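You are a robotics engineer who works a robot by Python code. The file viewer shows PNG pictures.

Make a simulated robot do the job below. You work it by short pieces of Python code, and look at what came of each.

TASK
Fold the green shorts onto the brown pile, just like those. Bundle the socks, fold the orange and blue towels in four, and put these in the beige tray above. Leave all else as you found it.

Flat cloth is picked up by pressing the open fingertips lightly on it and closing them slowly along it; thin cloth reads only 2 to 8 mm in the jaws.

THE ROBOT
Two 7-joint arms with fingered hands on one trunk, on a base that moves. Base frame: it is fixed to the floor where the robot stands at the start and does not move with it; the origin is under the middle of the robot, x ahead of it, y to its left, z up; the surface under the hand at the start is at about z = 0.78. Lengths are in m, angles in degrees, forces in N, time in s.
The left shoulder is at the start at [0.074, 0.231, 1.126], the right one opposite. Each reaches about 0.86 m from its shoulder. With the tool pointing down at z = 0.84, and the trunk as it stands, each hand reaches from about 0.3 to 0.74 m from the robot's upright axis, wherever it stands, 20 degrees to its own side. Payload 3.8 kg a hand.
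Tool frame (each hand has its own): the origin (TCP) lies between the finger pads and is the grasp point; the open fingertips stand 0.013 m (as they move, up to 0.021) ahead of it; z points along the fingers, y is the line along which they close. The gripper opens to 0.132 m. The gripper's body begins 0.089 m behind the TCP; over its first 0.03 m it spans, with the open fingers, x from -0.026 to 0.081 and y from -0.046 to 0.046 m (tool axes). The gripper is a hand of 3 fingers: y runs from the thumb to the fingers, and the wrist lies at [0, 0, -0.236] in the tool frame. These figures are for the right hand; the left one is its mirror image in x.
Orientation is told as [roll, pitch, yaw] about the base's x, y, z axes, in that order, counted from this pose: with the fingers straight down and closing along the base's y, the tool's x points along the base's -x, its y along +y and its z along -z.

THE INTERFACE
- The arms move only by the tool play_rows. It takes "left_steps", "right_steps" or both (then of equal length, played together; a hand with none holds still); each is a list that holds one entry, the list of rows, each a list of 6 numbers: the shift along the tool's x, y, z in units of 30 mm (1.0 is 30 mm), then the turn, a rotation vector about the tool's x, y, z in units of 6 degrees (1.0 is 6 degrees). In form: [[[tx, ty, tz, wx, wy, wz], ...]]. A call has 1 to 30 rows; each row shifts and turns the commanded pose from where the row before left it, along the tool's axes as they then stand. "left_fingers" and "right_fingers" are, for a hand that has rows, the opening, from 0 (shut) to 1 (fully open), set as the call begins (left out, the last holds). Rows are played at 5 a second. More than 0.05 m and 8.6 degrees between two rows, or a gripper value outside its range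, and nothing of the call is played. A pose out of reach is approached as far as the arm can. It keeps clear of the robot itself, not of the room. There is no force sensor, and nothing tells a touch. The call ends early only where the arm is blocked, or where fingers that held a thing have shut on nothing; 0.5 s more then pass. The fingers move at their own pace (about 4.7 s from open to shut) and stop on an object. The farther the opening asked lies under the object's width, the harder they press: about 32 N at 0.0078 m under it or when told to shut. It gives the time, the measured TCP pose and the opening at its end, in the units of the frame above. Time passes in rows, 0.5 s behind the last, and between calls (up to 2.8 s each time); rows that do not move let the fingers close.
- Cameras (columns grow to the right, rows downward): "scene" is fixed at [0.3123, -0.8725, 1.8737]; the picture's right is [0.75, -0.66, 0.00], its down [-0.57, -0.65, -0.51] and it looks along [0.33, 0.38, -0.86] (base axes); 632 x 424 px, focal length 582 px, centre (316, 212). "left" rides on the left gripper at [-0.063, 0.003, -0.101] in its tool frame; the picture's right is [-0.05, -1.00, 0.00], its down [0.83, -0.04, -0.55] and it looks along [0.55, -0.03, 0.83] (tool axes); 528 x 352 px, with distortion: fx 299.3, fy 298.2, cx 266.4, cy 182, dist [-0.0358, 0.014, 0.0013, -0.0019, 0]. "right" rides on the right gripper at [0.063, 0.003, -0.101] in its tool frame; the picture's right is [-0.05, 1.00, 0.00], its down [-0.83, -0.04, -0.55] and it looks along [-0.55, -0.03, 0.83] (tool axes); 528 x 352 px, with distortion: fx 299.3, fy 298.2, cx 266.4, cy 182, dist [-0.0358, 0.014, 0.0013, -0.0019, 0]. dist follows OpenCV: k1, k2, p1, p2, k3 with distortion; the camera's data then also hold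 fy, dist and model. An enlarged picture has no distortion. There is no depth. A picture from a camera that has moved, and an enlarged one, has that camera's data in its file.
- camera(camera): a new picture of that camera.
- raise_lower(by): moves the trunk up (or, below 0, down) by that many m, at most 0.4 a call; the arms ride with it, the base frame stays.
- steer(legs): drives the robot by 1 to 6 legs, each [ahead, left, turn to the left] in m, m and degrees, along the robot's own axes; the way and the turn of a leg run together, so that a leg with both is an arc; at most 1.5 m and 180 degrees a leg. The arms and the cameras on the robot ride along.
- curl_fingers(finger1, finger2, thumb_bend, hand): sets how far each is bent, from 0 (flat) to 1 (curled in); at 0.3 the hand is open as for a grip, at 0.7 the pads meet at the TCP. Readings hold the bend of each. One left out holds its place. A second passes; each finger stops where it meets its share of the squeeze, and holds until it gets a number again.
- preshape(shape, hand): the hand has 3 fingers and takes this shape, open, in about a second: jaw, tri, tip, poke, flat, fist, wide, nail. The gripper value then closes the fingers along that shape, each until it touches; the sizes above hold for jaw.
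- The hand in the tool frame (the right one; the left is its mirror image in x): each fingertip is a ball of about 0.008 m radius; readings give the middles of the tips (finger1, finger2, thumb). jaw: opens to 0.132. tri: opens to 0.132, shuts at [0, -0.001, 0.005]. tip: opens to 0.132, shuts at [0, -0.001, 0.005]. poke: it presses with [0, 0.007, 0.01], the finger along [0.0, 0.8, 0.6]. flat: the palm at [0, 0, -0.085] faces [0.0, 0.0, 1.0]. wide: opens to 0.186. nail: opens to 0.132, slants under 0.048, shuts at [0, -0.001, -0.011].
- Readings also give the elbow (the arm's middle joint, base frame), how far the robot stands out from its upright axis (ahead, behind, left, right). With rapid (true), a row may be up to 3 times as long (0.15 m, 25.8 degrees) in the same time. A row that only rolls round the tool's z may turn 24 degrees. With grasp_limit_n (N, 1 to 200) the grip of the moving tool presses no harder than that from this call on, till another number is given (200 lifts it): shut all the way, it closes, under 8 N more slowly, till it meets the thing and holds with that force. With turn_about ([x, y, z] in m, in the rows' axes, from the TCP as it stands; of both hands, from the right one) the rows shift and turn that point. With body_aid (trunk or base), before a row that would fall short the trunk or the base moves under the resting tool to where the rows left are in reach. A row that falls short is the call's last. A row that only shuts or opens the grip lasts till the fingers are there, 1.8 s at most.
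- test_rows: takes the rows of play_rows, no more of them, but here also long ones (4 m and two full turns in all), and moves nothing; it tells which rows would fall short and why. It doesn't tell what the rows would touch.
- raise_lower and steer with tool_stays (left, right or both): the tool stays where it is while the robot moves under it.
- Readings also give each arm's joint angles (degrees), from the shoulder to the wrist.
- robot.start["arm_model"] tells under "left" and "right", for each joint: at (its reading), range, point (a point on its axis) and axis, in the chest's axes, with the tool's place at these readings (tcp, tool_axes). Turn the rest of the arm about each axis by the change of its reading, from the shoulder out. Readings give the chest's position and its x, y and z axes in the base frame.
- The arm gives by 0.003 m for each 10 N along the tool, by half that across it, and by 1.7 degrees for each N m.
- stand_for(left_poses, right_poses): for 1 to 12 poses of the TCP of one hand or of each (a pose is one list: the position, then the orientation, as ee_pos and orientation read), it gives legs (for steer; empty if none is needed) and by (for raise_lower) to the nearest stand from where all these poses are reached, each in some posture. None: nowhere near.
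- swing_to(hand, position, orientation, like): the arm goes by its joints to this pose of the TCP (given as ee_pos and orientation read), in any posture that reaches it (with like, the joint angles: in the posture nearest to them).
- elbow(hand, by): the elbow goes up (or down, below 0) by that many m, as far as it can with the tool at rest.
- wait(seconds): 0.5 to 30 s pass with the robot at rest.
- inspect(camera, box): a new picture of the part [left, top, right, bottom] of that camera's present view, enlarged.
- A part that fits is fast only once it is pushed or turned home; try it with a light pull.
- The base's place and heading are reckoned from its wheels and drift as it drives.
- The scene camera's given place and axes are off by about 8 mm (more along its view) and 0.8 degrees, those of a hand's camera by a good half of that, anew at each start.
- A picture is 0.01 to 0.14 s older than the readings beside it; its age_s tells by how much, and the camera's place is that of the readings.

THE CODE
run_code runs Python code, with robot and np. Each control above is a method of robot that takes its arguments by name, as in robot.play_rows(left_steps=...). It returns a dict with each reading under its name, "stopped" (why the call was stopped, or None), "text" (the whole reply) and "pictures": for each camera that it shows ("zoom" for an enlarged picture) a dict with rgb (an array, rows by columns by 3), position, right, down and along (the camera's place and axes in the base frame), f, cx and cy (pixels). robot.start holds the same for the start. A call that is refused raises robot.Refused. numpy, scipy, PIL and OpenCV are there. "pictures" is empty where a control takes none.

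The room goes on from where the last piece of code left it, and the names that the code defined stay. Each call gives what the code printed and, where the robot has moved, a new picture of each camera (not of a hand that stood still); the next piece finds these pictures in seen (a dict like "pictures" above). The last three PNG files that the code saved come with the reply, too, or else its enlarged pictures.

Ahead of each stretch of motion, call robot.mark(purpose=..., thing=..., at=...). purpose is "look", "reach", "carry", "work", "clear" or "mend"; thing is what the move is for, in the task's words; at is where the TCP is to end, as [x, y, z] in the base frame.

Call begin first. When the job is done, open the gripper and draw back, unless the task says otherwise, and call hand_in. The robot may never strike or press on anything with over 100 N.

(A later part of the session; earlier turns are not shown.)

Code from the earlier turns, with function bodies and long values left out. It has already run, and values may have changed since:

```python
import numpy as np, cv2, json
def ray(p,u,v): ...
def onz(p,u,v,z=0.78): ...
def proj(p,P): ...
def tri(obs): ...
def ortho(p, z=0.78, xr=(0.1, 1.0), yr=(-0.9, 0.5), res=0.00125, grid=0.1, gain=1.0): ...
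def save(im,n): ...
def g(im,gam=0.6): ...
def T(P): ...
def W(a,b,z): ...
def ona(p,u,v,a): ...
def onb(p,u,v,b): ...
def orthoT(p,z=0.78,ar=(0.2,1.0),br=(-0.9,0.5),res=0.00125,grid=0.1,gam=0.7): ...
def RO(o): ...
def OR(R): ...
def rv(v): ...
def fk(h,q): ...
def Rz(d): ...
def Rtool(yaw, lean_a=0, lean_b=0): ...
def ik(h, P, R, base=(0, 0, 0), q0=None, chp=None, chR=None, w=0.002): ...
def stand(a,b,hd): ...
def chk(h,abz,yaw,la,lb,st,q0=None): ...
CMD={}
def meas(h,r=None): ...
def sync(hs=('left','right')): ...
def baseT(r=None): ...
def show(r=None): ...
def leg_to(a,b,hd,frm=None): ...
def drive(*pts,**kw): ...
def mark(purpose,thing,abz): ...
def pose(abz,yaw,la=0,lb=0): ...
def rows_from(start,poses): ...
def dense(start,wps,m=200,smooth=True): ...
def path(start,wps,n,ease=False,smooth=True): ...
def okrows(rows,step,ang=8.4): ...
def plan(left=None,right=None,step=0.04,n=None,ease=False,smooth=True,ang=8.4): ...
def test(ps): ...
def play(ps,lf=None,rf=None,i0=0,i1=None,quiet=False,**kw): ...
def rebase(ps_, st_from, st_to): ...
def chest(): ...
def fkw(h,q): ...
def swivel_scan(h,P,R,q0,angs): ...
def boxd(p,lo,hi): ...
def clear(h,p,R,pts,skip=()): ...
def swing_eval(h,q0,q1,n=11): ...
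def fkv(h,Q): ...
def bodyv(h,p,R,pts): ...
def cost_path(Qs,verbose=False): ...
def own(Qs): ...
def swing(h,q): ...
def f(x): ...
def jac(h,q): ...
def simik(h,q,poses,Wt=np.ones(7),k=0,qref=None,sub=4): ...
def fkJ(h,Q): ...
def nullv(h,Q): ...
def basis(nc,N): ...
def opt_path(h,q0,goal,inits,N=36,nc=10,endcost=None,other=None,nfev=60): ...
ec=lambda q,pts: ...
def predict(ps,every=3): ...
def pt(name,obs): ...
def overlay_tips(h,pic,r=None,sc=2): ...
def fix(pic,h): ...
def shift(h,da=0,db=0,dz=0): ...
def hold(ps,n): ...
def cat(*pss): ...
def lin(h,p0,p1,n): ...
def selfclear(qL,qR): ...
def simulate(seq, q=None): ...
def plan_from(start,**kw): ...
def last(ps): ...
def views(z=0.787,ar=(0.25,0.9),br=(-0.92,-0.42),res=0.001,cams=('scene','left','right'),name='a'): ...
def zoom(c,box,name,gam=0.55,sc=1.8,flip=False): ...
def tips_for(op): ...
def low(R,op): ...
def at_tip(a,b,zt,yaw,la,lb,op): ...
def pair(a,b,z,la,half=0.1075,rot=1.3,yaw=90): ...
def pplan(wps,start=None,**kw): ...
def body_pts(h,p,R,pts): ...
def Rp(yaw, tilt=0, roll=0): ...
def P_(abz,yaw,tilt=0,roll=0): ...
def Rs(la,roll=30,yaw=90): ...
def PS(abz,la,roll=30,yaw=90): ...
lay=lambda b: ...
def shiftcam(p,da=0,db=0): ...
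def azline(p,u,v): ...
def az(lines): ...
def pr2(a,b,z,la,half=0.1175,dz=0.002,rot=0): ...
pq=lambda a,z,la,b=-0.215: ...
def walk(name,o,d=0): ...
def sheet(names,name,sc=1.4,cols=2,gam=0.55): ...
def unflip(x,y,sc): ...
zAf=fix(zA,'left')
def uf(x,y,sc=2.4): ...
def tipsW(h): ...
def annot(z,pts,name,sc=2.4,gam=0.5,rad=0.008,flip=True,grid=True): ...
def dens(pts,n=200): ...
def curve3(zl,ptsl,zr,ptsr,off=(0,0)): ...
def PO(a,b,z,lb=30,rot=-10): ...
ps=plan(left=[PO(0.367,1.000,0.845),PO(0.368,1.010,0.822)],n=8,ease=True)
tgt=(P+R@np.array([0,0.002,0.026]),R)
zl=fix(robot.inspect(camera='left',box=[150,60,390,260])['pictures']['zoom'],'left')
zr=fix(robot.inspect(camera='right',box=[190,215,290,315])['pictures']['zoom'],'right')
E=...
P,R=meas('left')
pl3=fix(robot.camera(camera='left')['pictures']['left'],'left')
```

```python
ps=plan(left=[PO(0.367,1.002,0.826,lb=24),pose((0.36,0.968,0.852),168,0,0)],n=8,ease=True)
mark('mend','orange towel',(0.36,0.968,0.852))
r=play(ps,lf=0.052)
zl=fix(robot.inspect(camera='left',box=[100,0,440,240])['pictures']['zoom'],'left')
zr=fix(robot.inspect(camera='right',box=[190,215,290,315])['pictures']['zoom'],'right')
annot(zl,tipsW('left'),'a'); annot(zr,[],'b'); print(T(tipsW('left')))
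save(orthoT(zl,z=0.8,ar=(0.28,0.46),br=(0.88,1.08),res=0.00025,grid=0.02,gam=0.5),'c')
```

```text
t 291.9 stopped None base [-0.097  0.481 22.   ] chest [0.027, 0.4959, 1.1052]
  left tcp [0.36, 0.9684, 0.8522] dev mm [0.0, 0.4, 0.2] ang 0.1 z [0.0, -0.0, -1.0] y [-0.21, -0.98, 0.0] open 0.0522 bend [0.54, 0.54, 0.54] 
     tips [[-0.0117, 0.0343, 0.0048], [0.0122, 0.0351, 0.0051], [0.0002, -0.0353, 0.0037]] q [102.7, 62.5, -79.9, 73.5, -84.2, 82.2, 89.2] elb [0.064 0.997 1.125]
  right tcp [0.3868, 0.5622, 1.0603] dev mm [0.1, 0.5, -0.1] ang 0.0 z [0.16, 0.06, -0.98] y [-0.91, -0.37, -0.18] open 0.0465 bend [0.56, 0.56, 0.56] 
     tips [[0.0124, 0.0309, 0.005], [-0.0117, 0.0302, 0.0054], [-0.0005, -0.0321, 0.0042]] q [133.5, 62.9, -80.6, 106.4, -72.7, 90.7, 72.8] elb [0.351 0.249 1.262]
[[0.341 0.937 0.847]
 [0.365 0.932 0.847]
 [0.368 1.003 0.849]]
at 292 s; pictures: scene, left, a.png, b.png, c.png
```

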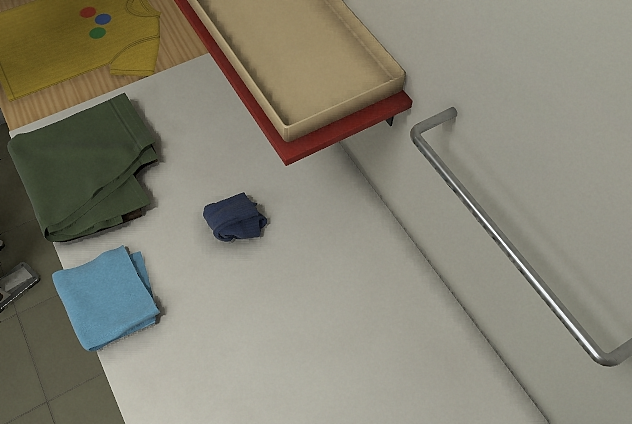

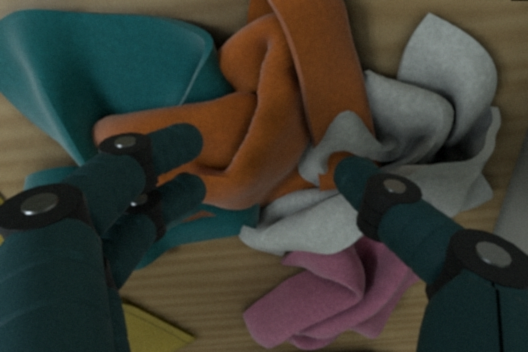

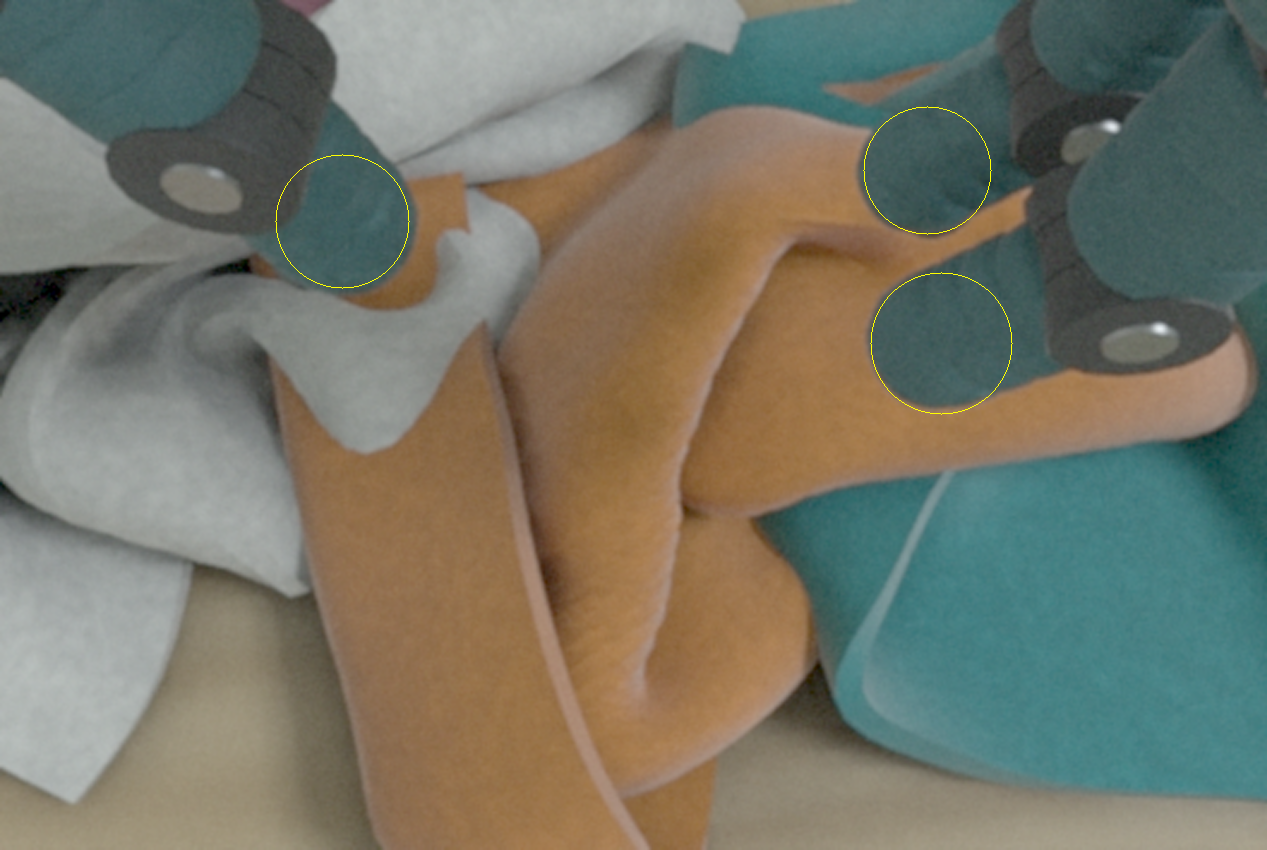

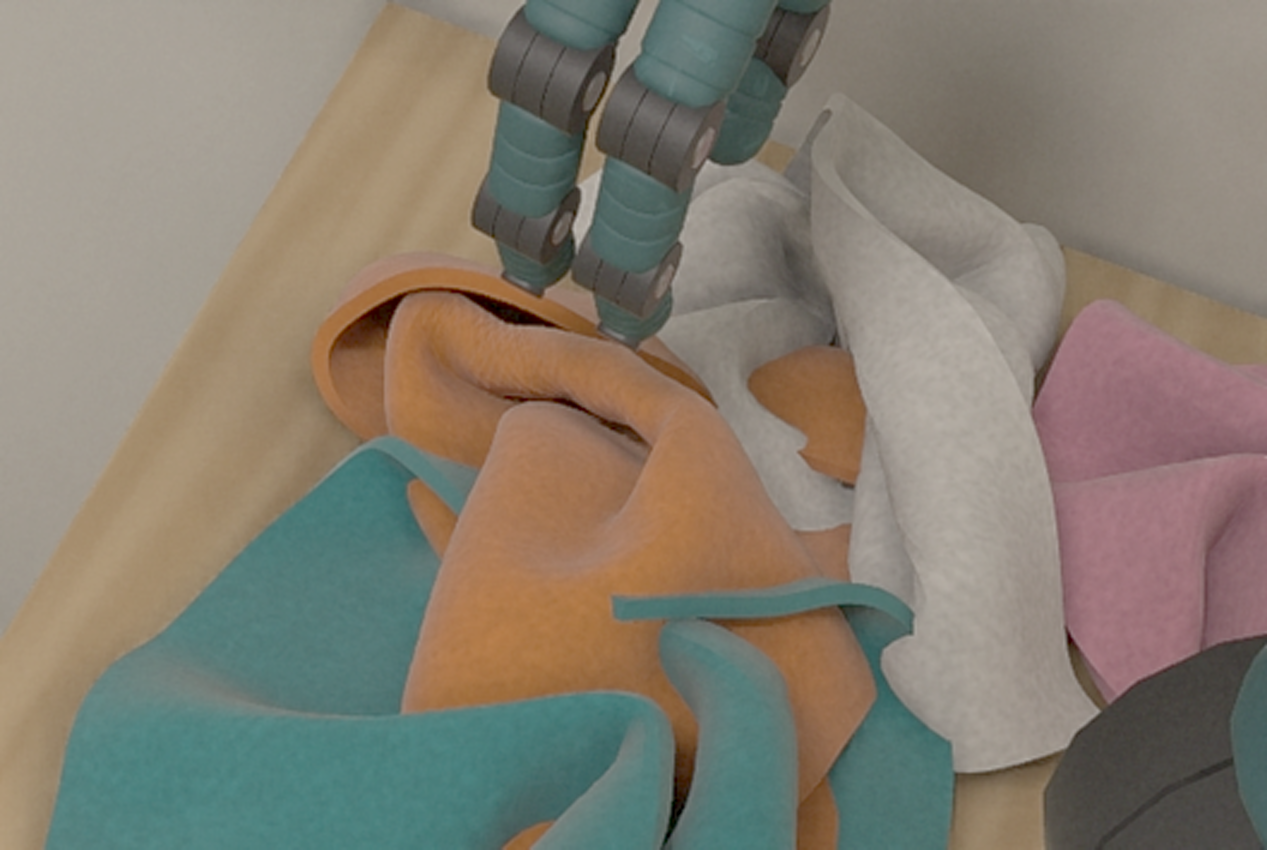

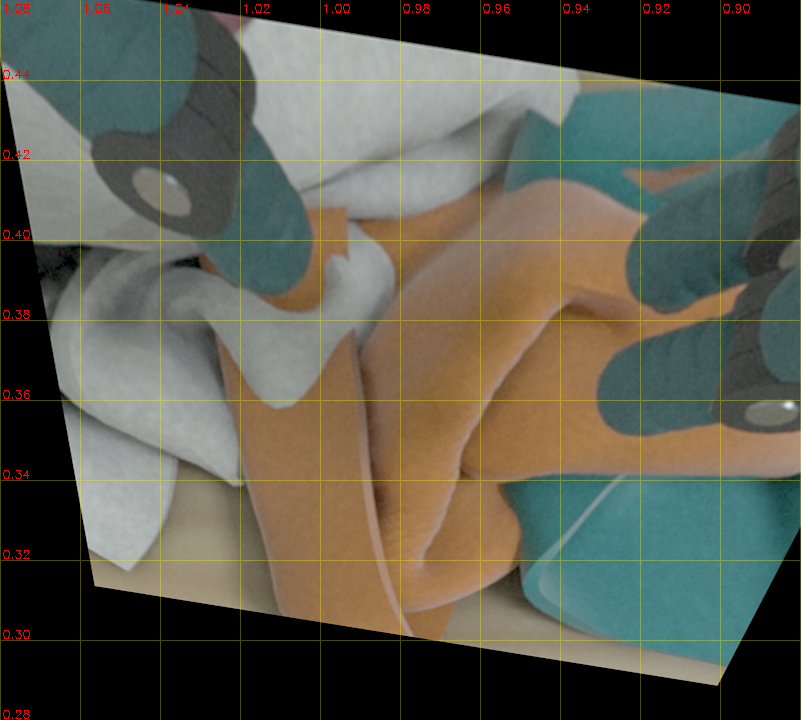

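```python
mark('mend','orange towel',(0.374,0.958,0.795))
ps=plan(left=[pose((0.373,0.959,0.825),152,0,0),pose((0.374,0.958,0.795),152,0,0)],n=6,ease=True)
r=play(ps,lf=0.047)
r=play({'left':[CMD['left']]*9},lf=0.0,quiet=True); print('opening',r['left_opening'],r['left_bend'])
if r['left_opening']>0.001:
    mark('carry','orange towel',(0.372,0.958,0.88))
    r=play(plan(left=[pose((0.372,0.958,0.88),152,0,0)],n=5,ease=True))
zoom('left',[100,20,440,300],'a',gam=0.5,sc=2.2,flip=True)
zoom('right',[170,180,330,335],'b',gam=0.5,sc=2.2,flip=True)
```

```text
t 293.6 stopped None base [-0.097  0.481 22.   ] chest [0.0267, 0.4958, 1.1053]
  left tcp [0.3739, 0.9586, 0.7953] dev mm [-0.1, 0.6, 0.3] ang 0.3 z [0.0, -0.0, -1.0] y [-0.47, -0.88, 0.0] open 0.0473 bend [0.56, 0.56, 0.56] 
     tips [[-0.0118, 0.0329, 0.0054], [0.0117, 0.0314, 0.0047], [0.0001, -0.0327, 0.0044]] q [98.3, 56.9, -80.4, 68.1, -86.6, 77.5, 72.5] elb [0.083 0.984 1.094]
  right tcp [0.3865, 0.5622, 1.0605] dev mm [-0.2, 0.5, 0.1] ang 0.0 z [0.16, 0.06, -0.98] y [-0.91, -0.37, -0.18] open 0.0465 bend [0.56, 0.56, 0.56] 
     tips [[0.0124, 0.0309, 0.005], [-0.0117, 0.0302, 0.0054], [-0.0005, -0.0321, 0.0042]] q [133.5, 62.9, -80.6, 106.4, -72.8, 90.7, 72.8] elb [0.35  0.249 1.262]
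opening 0.0119 [0.68, 0.7, 0.67]
t 299.4 stopped None base [-0.097  0.481 22.   ] chest [0.0269, 0.4958, 1.1052]
  left tcp [0.3722, 0.9586, 0.8801] dev mm [0.2, 0.6, 0.1] ang 0.2 z [0.0, -0.0, -1.0] y [-0.47, -0.88, 0.0] open 0.0115 bend [0.68, 0.7, 0.67] 
     tips [[-0.0119, 0.013, 0.0038], [0.0121, 0.0085, 0.0047], [-0.0006, -0.0122, 0.0031]] q [105.0, 60.7, -77.9, 71.2, -83.9, 86.0, 73.5] elb [0.075 0.99  1.134]
  right tcp [0.3867, 0.5621, 1.0603] dev mm [0.0, 0.4, -0.1] ang 0.0 z [0.16, 0.06, -0.98] y [-0.91, -0.37, -0.18] open 0.0465 bend [0.56, 0.56, 0.56] 
     tips [[0.0124, 0.0309, 0.005], [-0.0117, 0.0302, 0.0054], [-0.0005, -0.0321, 0.0042]] q [133.5, 62.9, -80.6, 106.4, -72.7, 90.7, 72.8] elb [0.351 0.25  1.261]
at 300 s; pictures: scene, left, a.png, b.png
```

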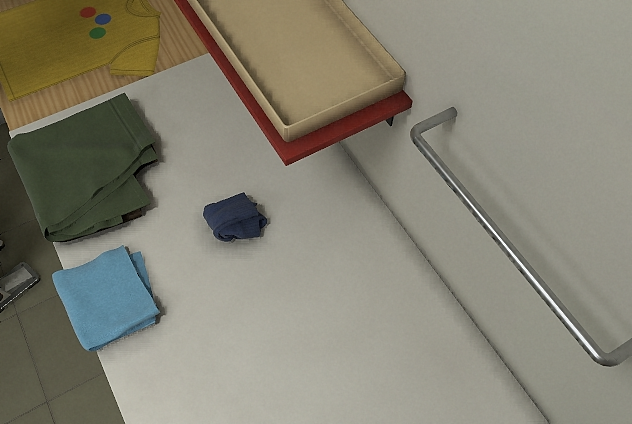

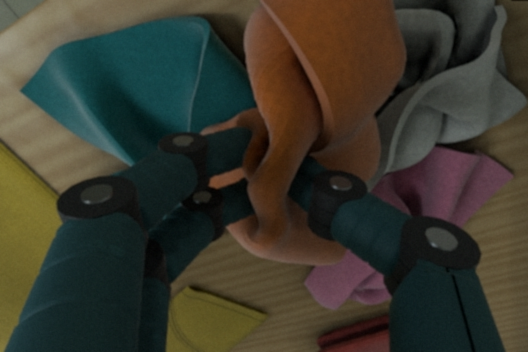

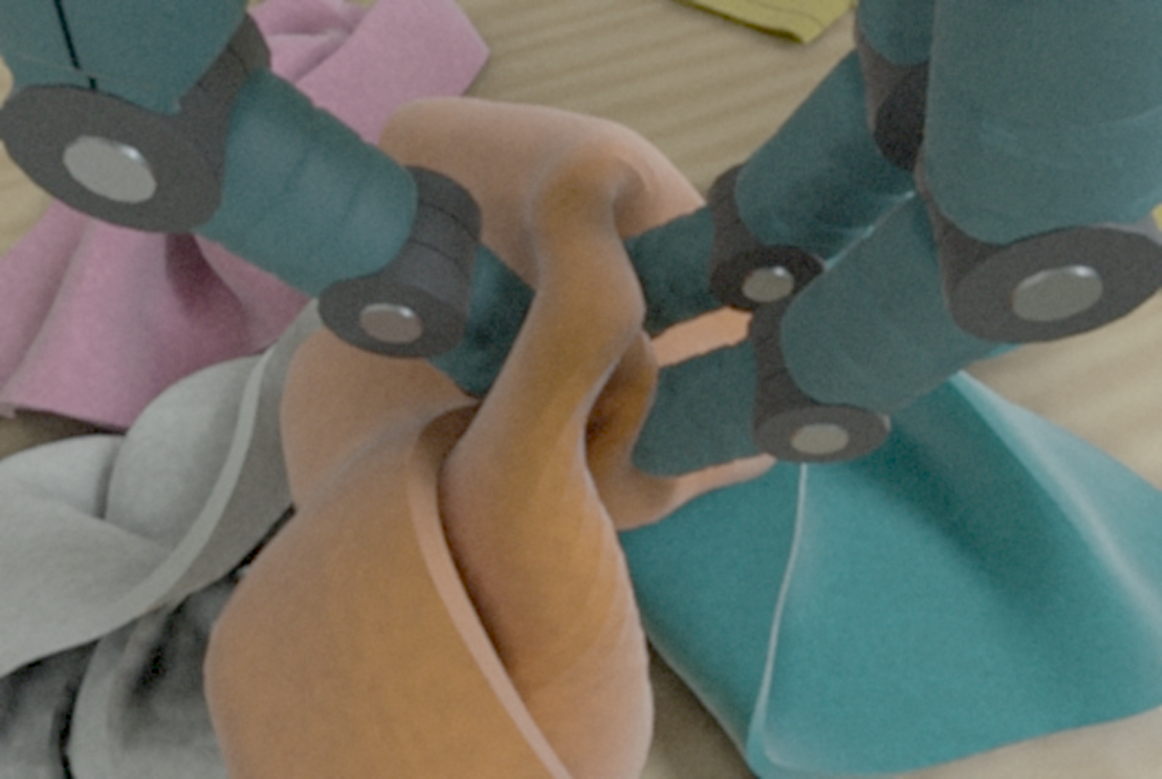

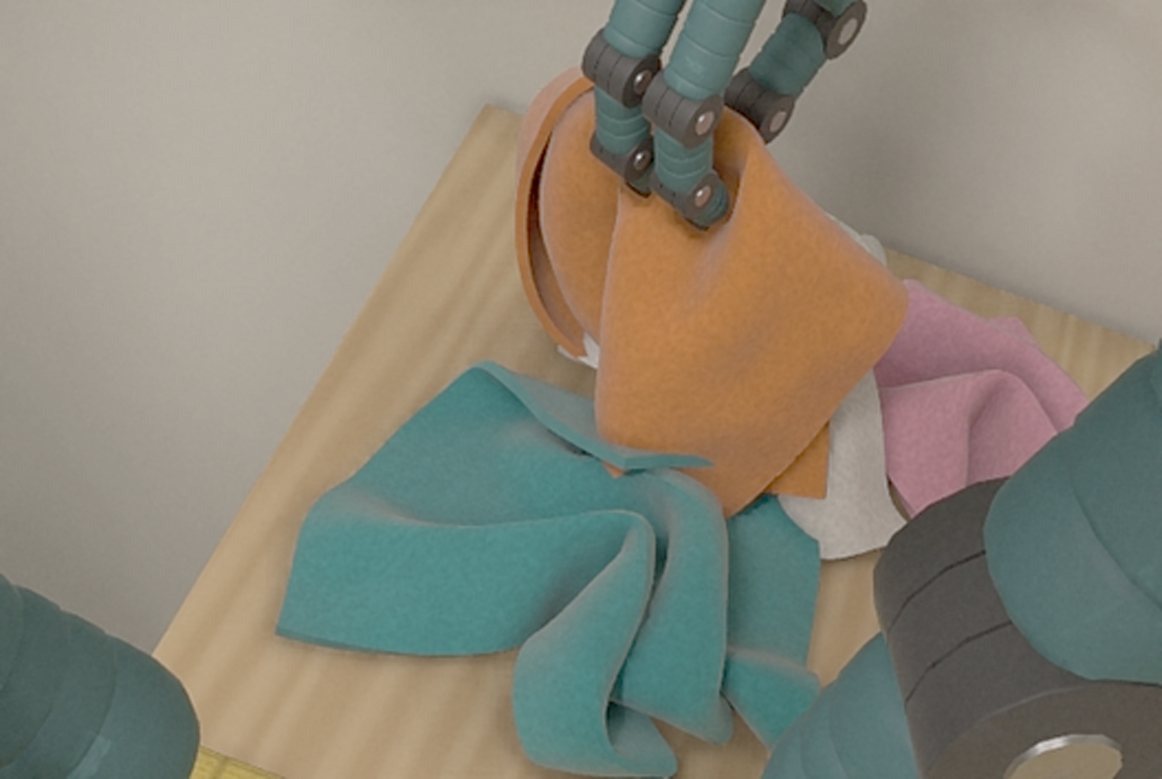

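```python
def RB(x,y,z,yaw=90,la=0,lb=0,st=None):
    # pose given in the robot's own frame at stand st
    a,b,hd=baseT() if st is None else st; c,s_=np.cos(np.radians(hd)),np.sin(np.radians(hd))
    return (W(a+c*x-s_*y,b+s_*x+c*y,z),Rz(hd)@Rtool(yaw,la,lb))
ps=plan(left=[pose((0.368,0.945,1.0),148,5,0),RB(0.53,0.22,1.12,105,22),RB(0.50,0.14,1.18,90,35)],ease=True,step=0.04)
simulate([('rows',ps)])
mark('carry','orange towel',T(ps['left'][-1][0]))
r=play(ps)
zoom('right',[120,120,440,352],'b',gam=0.5,sc=2.2,flip=True)
```

```text
rows left 13 q [135.  70. -64. 112. -88.  98.  73.] err 0.000 lim [35. 70. 70. 32. 76. 17. 99.] {'shelf': 0.61, 'rail': 1.269, 'wall': 0.51, 'table': 0.106, 'lwall': 0.06, 'shelf2': 0.26} elb [0.024 0.975 1.272]
rows right 13 q [134.  63. -81. 106. -73.  91.  73.] err 0.000 lim [36. 84. 66. 38. 91. 24. 99.] {'shelf': 0.308, 'rail': 0.77, 'wall': 0.493, 'table': 0.267, 'lwall': 0.516, 'shelf2': 0.243} elb [0.35  0.249 1.261]
   self (0.145, [0.125, 0.154]) hand dist max 0.428
t 303.0 stopped None base [-0.097  0.481 22.   ] chest [0.0268, 0.4957, 1.1055]
  left tcp [0.3139, 0.7987, 1.1805] dev mm [-0.3, 0.5, 0.5] ang 0.4 z [0.53, 0.21, -0.82] y [-0.76, -0.31, -0.57] open 0.0112 bend [0.69, 0.72, 0.67] 
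     tips [[-0.0121, 0.0113, 0.0037], [0.012, 0.0046, 0.0027], [-0.0006, -0.0122, 0.0031]] q [135.5, 69.8, -65.4, 112.1, -87.6, 97.9, 72.9] elb [0.021 0.975 1.275]
  right tcp [0.3867, 0.5621, 1.0603] dev mm [0.0, 0.4, -0.1] ang 0.0 z [0.16, 0.06, -0.98] y [-0.91, -0.37, -0.18] open 0.0465 bend [0.56, 0.56, 0.56] 
     tips [[0.0124, 0.0309, 0.005], [-0.0117, 0.0302, 0.0054], [-0.0005, -0.0321, 0.0042]] q [133.5, 62.8, -80.6, 106.4, -72.8, 90.6, 72.8] elb [0.35  0.249 1.262]
at 303 s; pictures: scene, left, b.png
```

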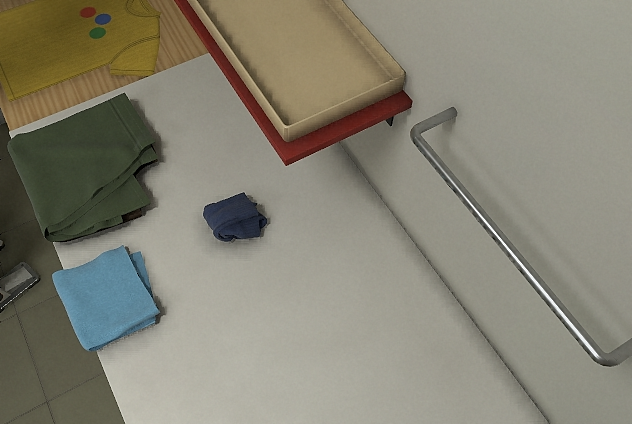

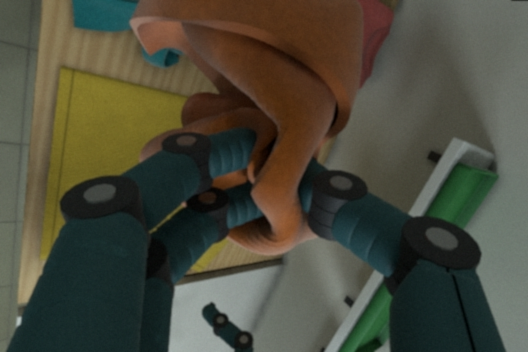

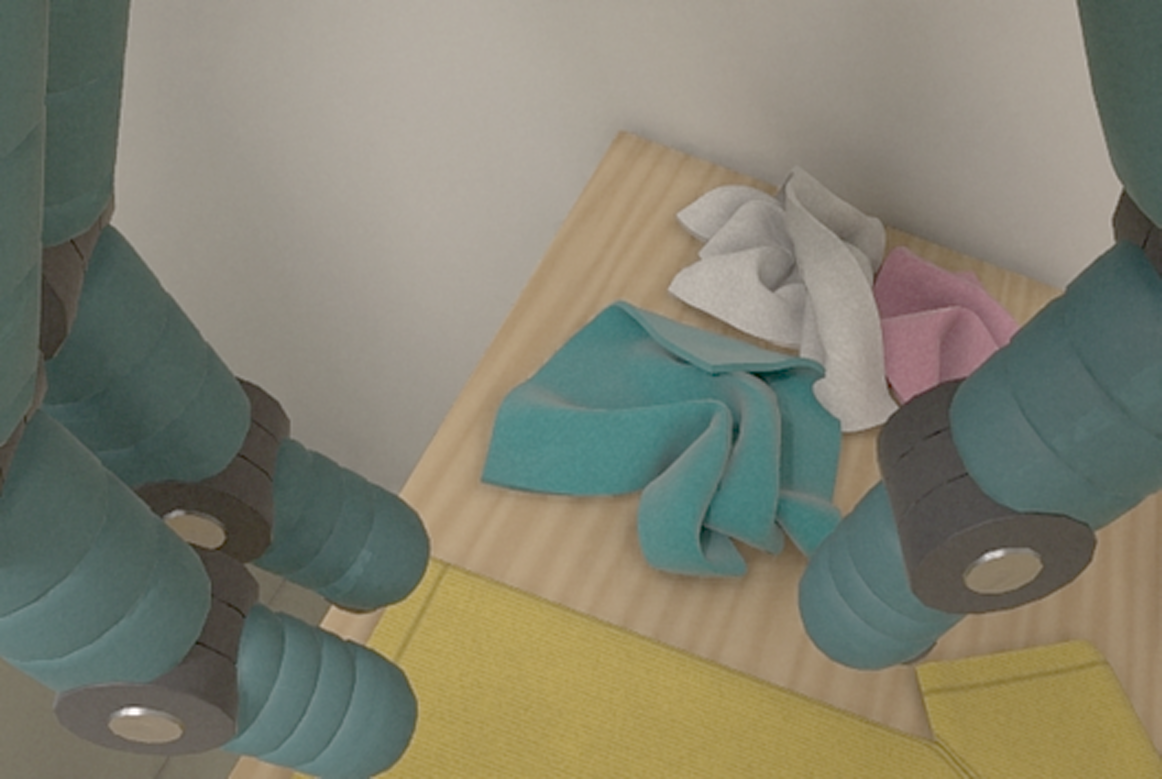

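```python
mark('carry','orange towel',(0.42,-0.38,1.18))
r=drive((-0.08,-0.52,0))
zoom('scene',[0,100,380,424],'a',gam=0.6,sc=2.0)
```

```text
[[-0.17542653383673762, -0.9919639467656042, -22.0]]
t 312.5 stopped None base [-0.068 -0.535  1.1  ] chest [-0.1364, -0.5215, 1.1055]
  left tcp [0.4323, -0.3887, 1.1797] dev mm [0.0, 0.0, 0.0] ang 0.0 z [0.57, 0.01, -0.82] y [-0.82, -0.01, -0.57] open 0.0109 bend [0.69, 0.72, 0.67] 
     tips [[-0.0121, 0.0113, 0.0037], [0.012, 0.0046, 0.0027], [-0.0006, -0.0111, 0.0023]] q [135.5, 69.8, -65.5, 112.5, -88.0, 98.0, 73.2] elb [ 0.223 -0.119  1.275]
  right tcp [0.4154, -0.6357, 1.0602] dev mm [0.0, 0.0, 0.0] ang 0.0 z [0.18, 0.0, -0.98] y [-0.98, -0.02, -0.18] open 0.0465 bend [0.56, 0.56, 0.56] 
     tips [[0.0124, 0.0309, 0.005], [-0.0117, 0.0302, 0.0054], [-0.0005, -0.0321, 0.0042]] q [133.5, 62.9, -80.6, 106.4, -72.8, 90.6, 72.8] elb [ 0.27  -0.914  1.262]
at 313 s; pictures: scene, right, left, a.png
```

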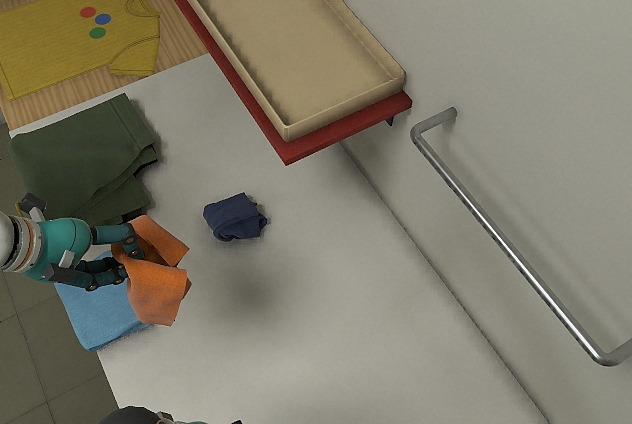

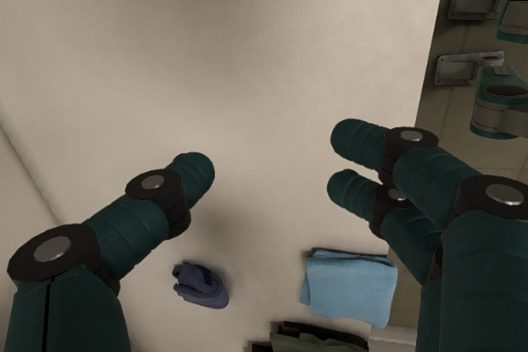

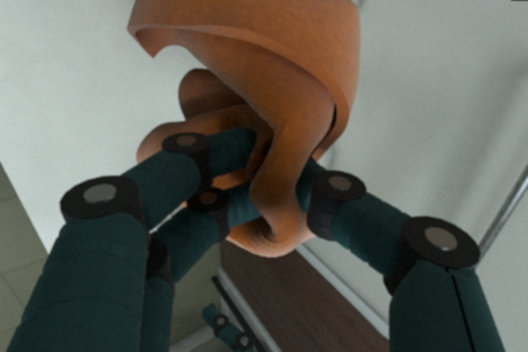

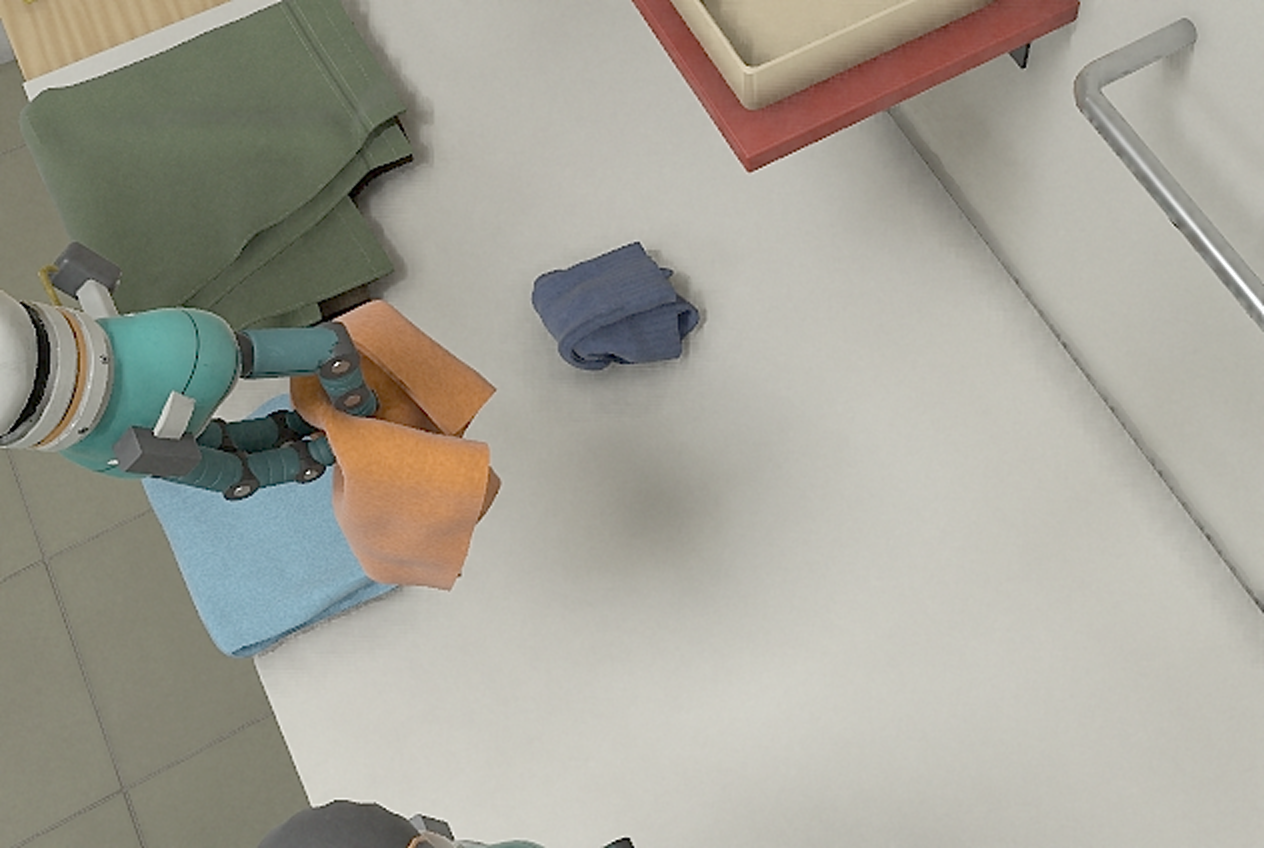

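```python
zs=zoom('scene',[95,200,215,340],'a',gam=0.6,sc=2.2)
zl=zoom('left',[90,0,420,270],'b',gam=0.5,sc=2.2,flip=True)
views(z=0.79,ar=(0.2,0.8),br=(-0.5,0.05),res=0.001,cams=('scene','right'),name='c')
```

```text
at 315 s; pictures: a.png, b.png, c.png
```

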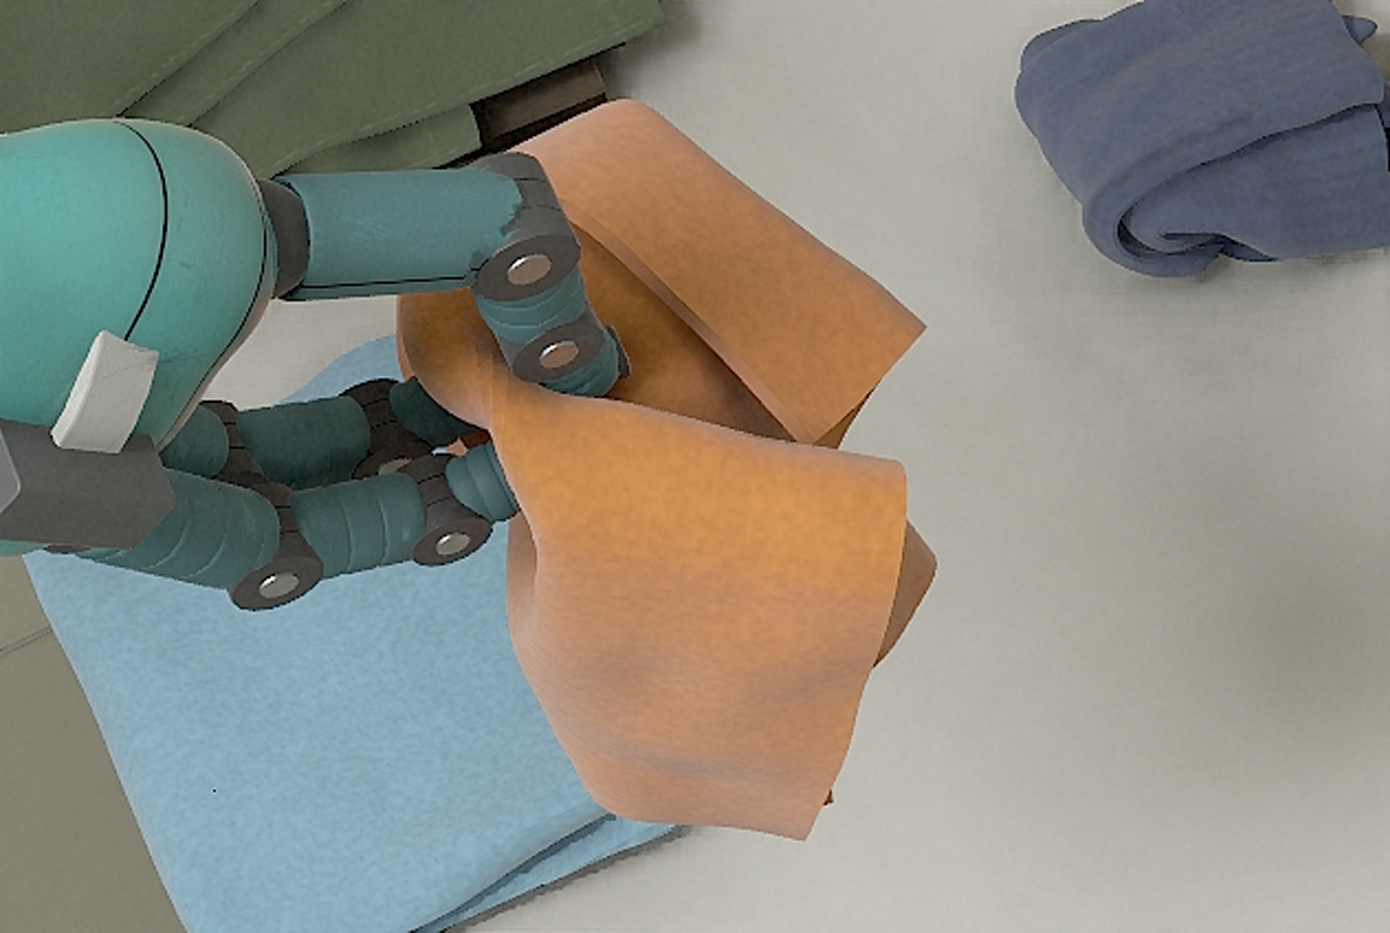

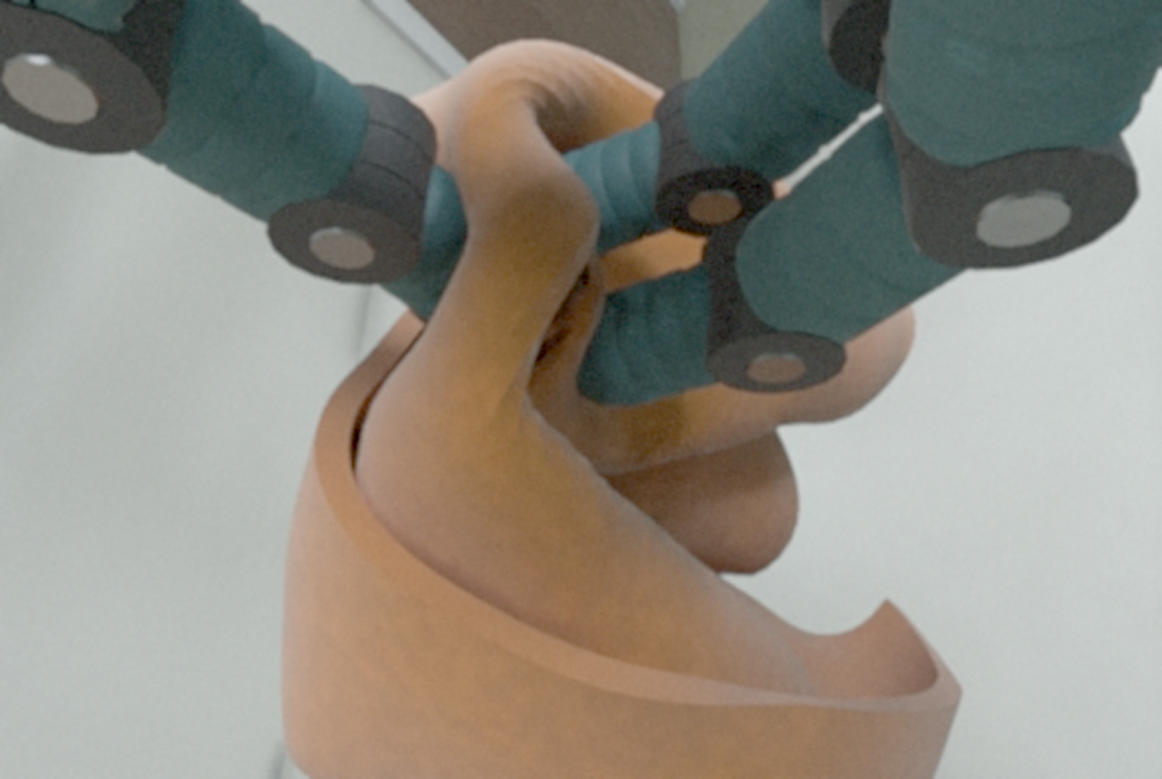

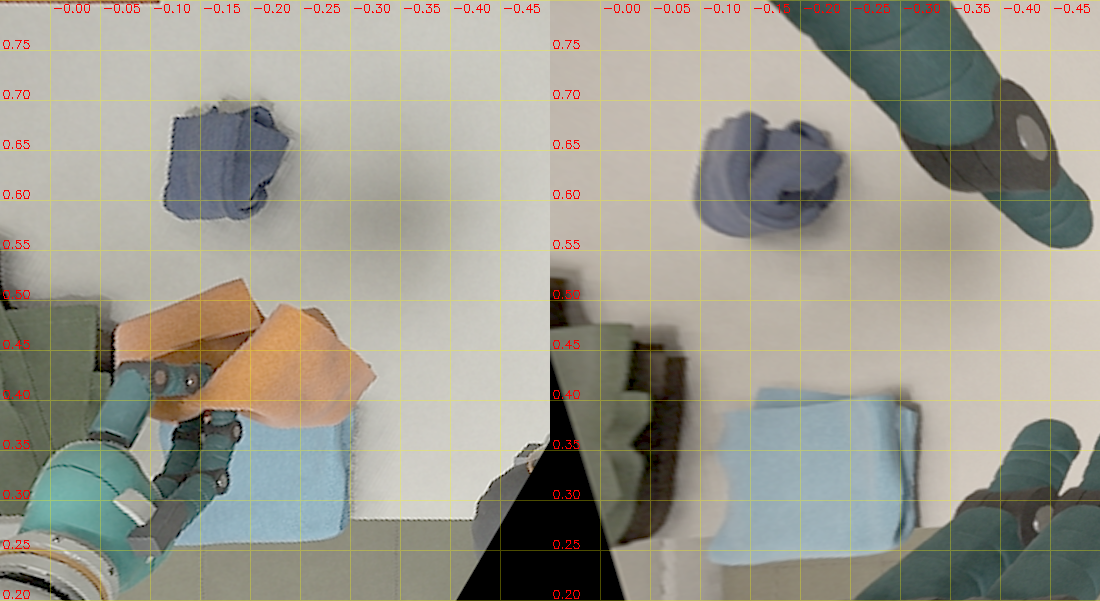

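```python
def ufs(x,y,sc=2.2): return ((x+0.5)/sc-0.5,(y+0.5)/sc-0.5)
for z_ in(1.15,1.10,1.05): print(z_,T(onz(zs,*ufs(806,838),z_)),T(onz(zs,*ufs(830,800),z_)))
ps=plan(right=[pose((0.44,-0.62,1.03),90,0,72)],ease=True)
simulate([('rows',ps)])
mark('reach','orange towel',(0.44,-0.62,1.03))
r=play(ps,rf=0.06)
zs=zoom('scene',[70,190,230,360],'a',gam=0.6,sc=2.2)
zr=zoom('right',[120,60,420,330],'b',gam=0.5,sc=2.4,flip=True)
```

```text
1.15 [ 0.441 -0.483  1.15 ] [ 0.448 -0.479  1.15 ]
1.1 [ 0.438 -0.462  1.1  ] [ 0.446 -0.457  1.1  ]
1.05 [ 0.436 -0.44   1.05 ] [ 0.444 -0.435  1.05 ]
rows left 12 q [135.  70. -65. 112. -88.  98.  73.] err 0.000 lim [35. 77. 82. 32. 76. 17. 99.] {'shelf': 0.261, 'rail': 0.395, 'wall': 0.471, 'table': 0.387, 'lwall': 1.187, 'shelf2': 0.568} elb [ 0.223 -0.119  1.275]
rows right 12 q [ 83.  79. -56. 103. -24.  48.  16.] err 0.000 lim [ 38.  65.  67.  35.  92.  27. 100.] {'shelf': 0.39, 'rail': 0.35, 'wall': 0.428, 'table': 0.201, 'lwall': 1.713, 'shelf2': 0.934} elb [ 0.208 -1.034  1.107]
   self (0.159, [0.125, 0.157]) hand dist max 0.276
t 317.3 stopped None base [-0.068 -0.536  1.1  ] chest [-0.1367, -0.5219, 1.1058]
  left tcp [0.4321, -0.3891, 1.1798] dev mm [-0.2, -0.4, 0.1] ang 0.0 z [0.57, 0.01, -0.82] y [-0.82, -0.01, -0.57] open 0.0109 bend [0.69, 0.72, 0.67] 
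     tips [[-0.0121, 0.0113, 0.0037], [0.012, 0.0046, 0.0027], [-0.0006, -0.0111, 0.0023]] q [135.4, 69.8, -65.5, 112.5, -88.0, 97.9, 73.2] elb [ 0.223 -0.119  1.275]
  right tcp [0.44, -0.6204, 1.03] dev mm [-0.0, -0.4, 0.0] ang 0.2 z [-0.0, 0.95, -0.31] y [-1.0, 0.0, 0.0] open 0.0598 bend [0.52, 0.52, 0.52] 
     tips [[0.0117, 0.0387, 0.0052], [-0.0116, 0.0381, 0.0053], [-0.0003, -0.0391, 0.0047]] q [82.4, 79.2, -55.5, 103.2, -23.9, 47.5, 16.3] elb [ 0.208 -1.034  1.106]
at 318 s; pictures: scene, right, a.png, b.png
```

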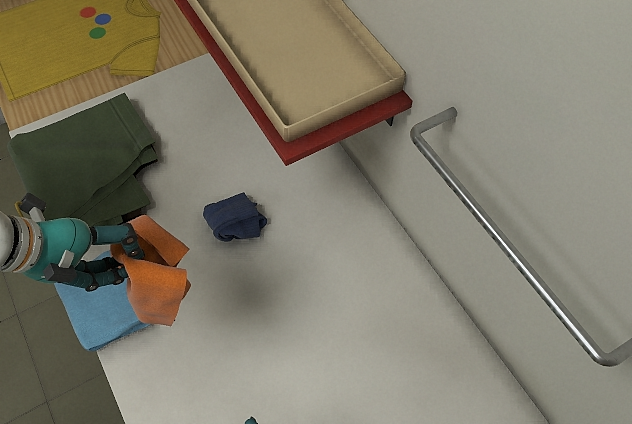

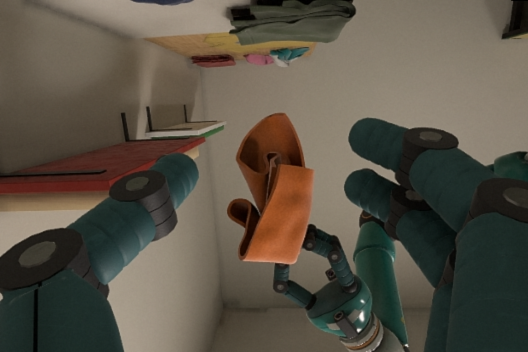

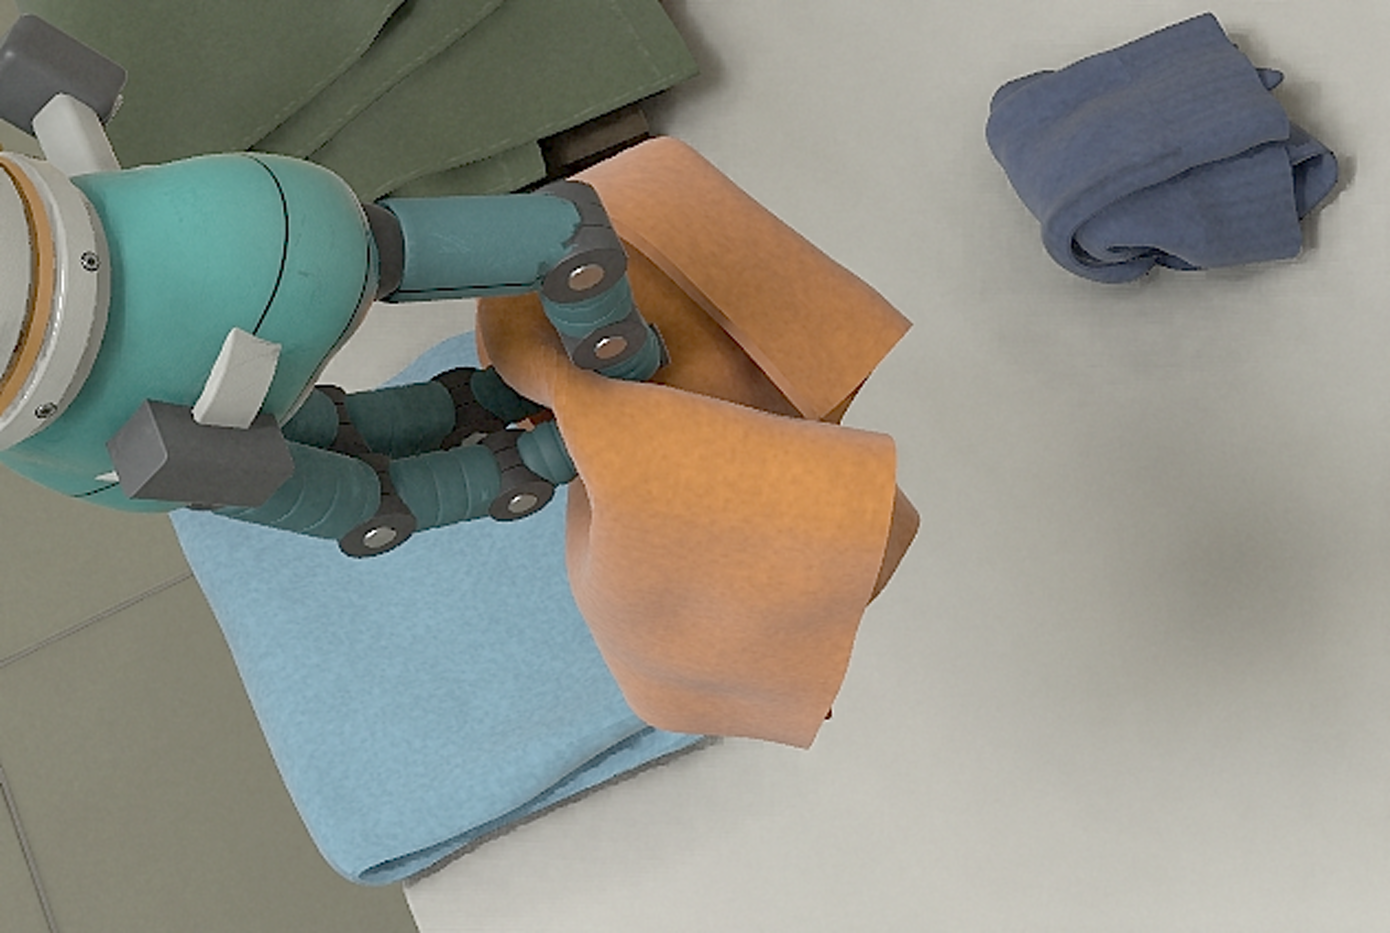

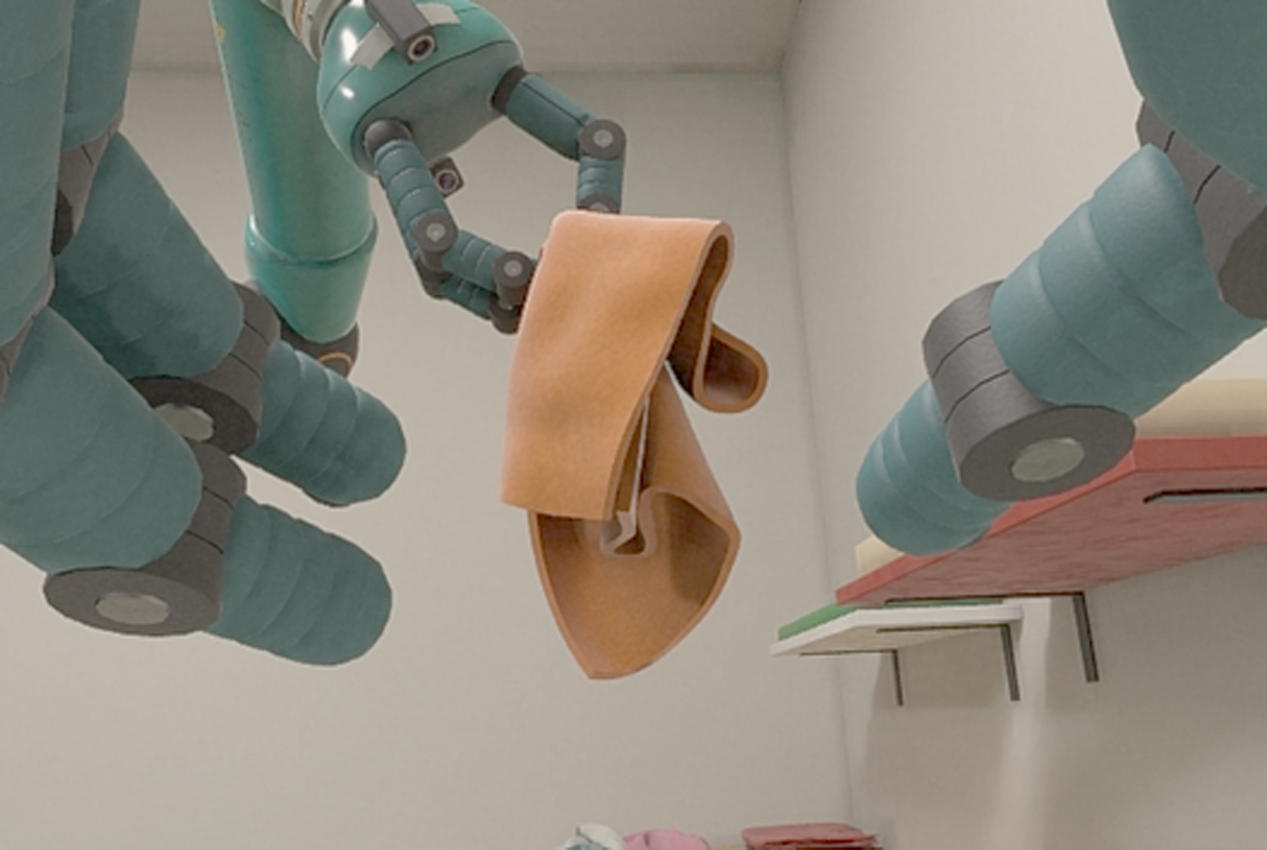

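```python
zr2=zoom('right',[225,105,325,205],'b',gam=0.45,sc=2.6,flip=True)
print(zr2['rgb'].shape,zr2['f'])
zrf=fix(zr,'right')
# scene-camera offset from the left hand's fingertips
annot(zs,tipsW('left'),'a',sc=2.2,flip=False)
annot(zrf,tipsW('left'),'c',sc=2.4)
pt('C1',[(zs,*ufs(810,748)),(zrf,*uf(612,519))])
pt('C1b',[(zs,*ufs(830,715)),(zrf,*uf(632,535))])
pt('C1 left',[(zs,*ufs(640,720)),(zrf,*uf(502,500))])
pt('top fold',[(zs,*ufs(893,437)),(zrf,*uf(728,228))])
```

```text
(354, 528, 3) 1051.7
C1 [0.4358, -0.4461, 1.0635] [0. 0.]
C1b [0.4429, -0.4386, 1.0595] [0.001 0.001]
C1 left [0.3996, -0.4228, 1.0771] [0.001 0.001]
top fold [0.4859, -0.4318, 1.174] [0.003 0.003]
at 318 s; pictures: b.png, a.png, c.png
```

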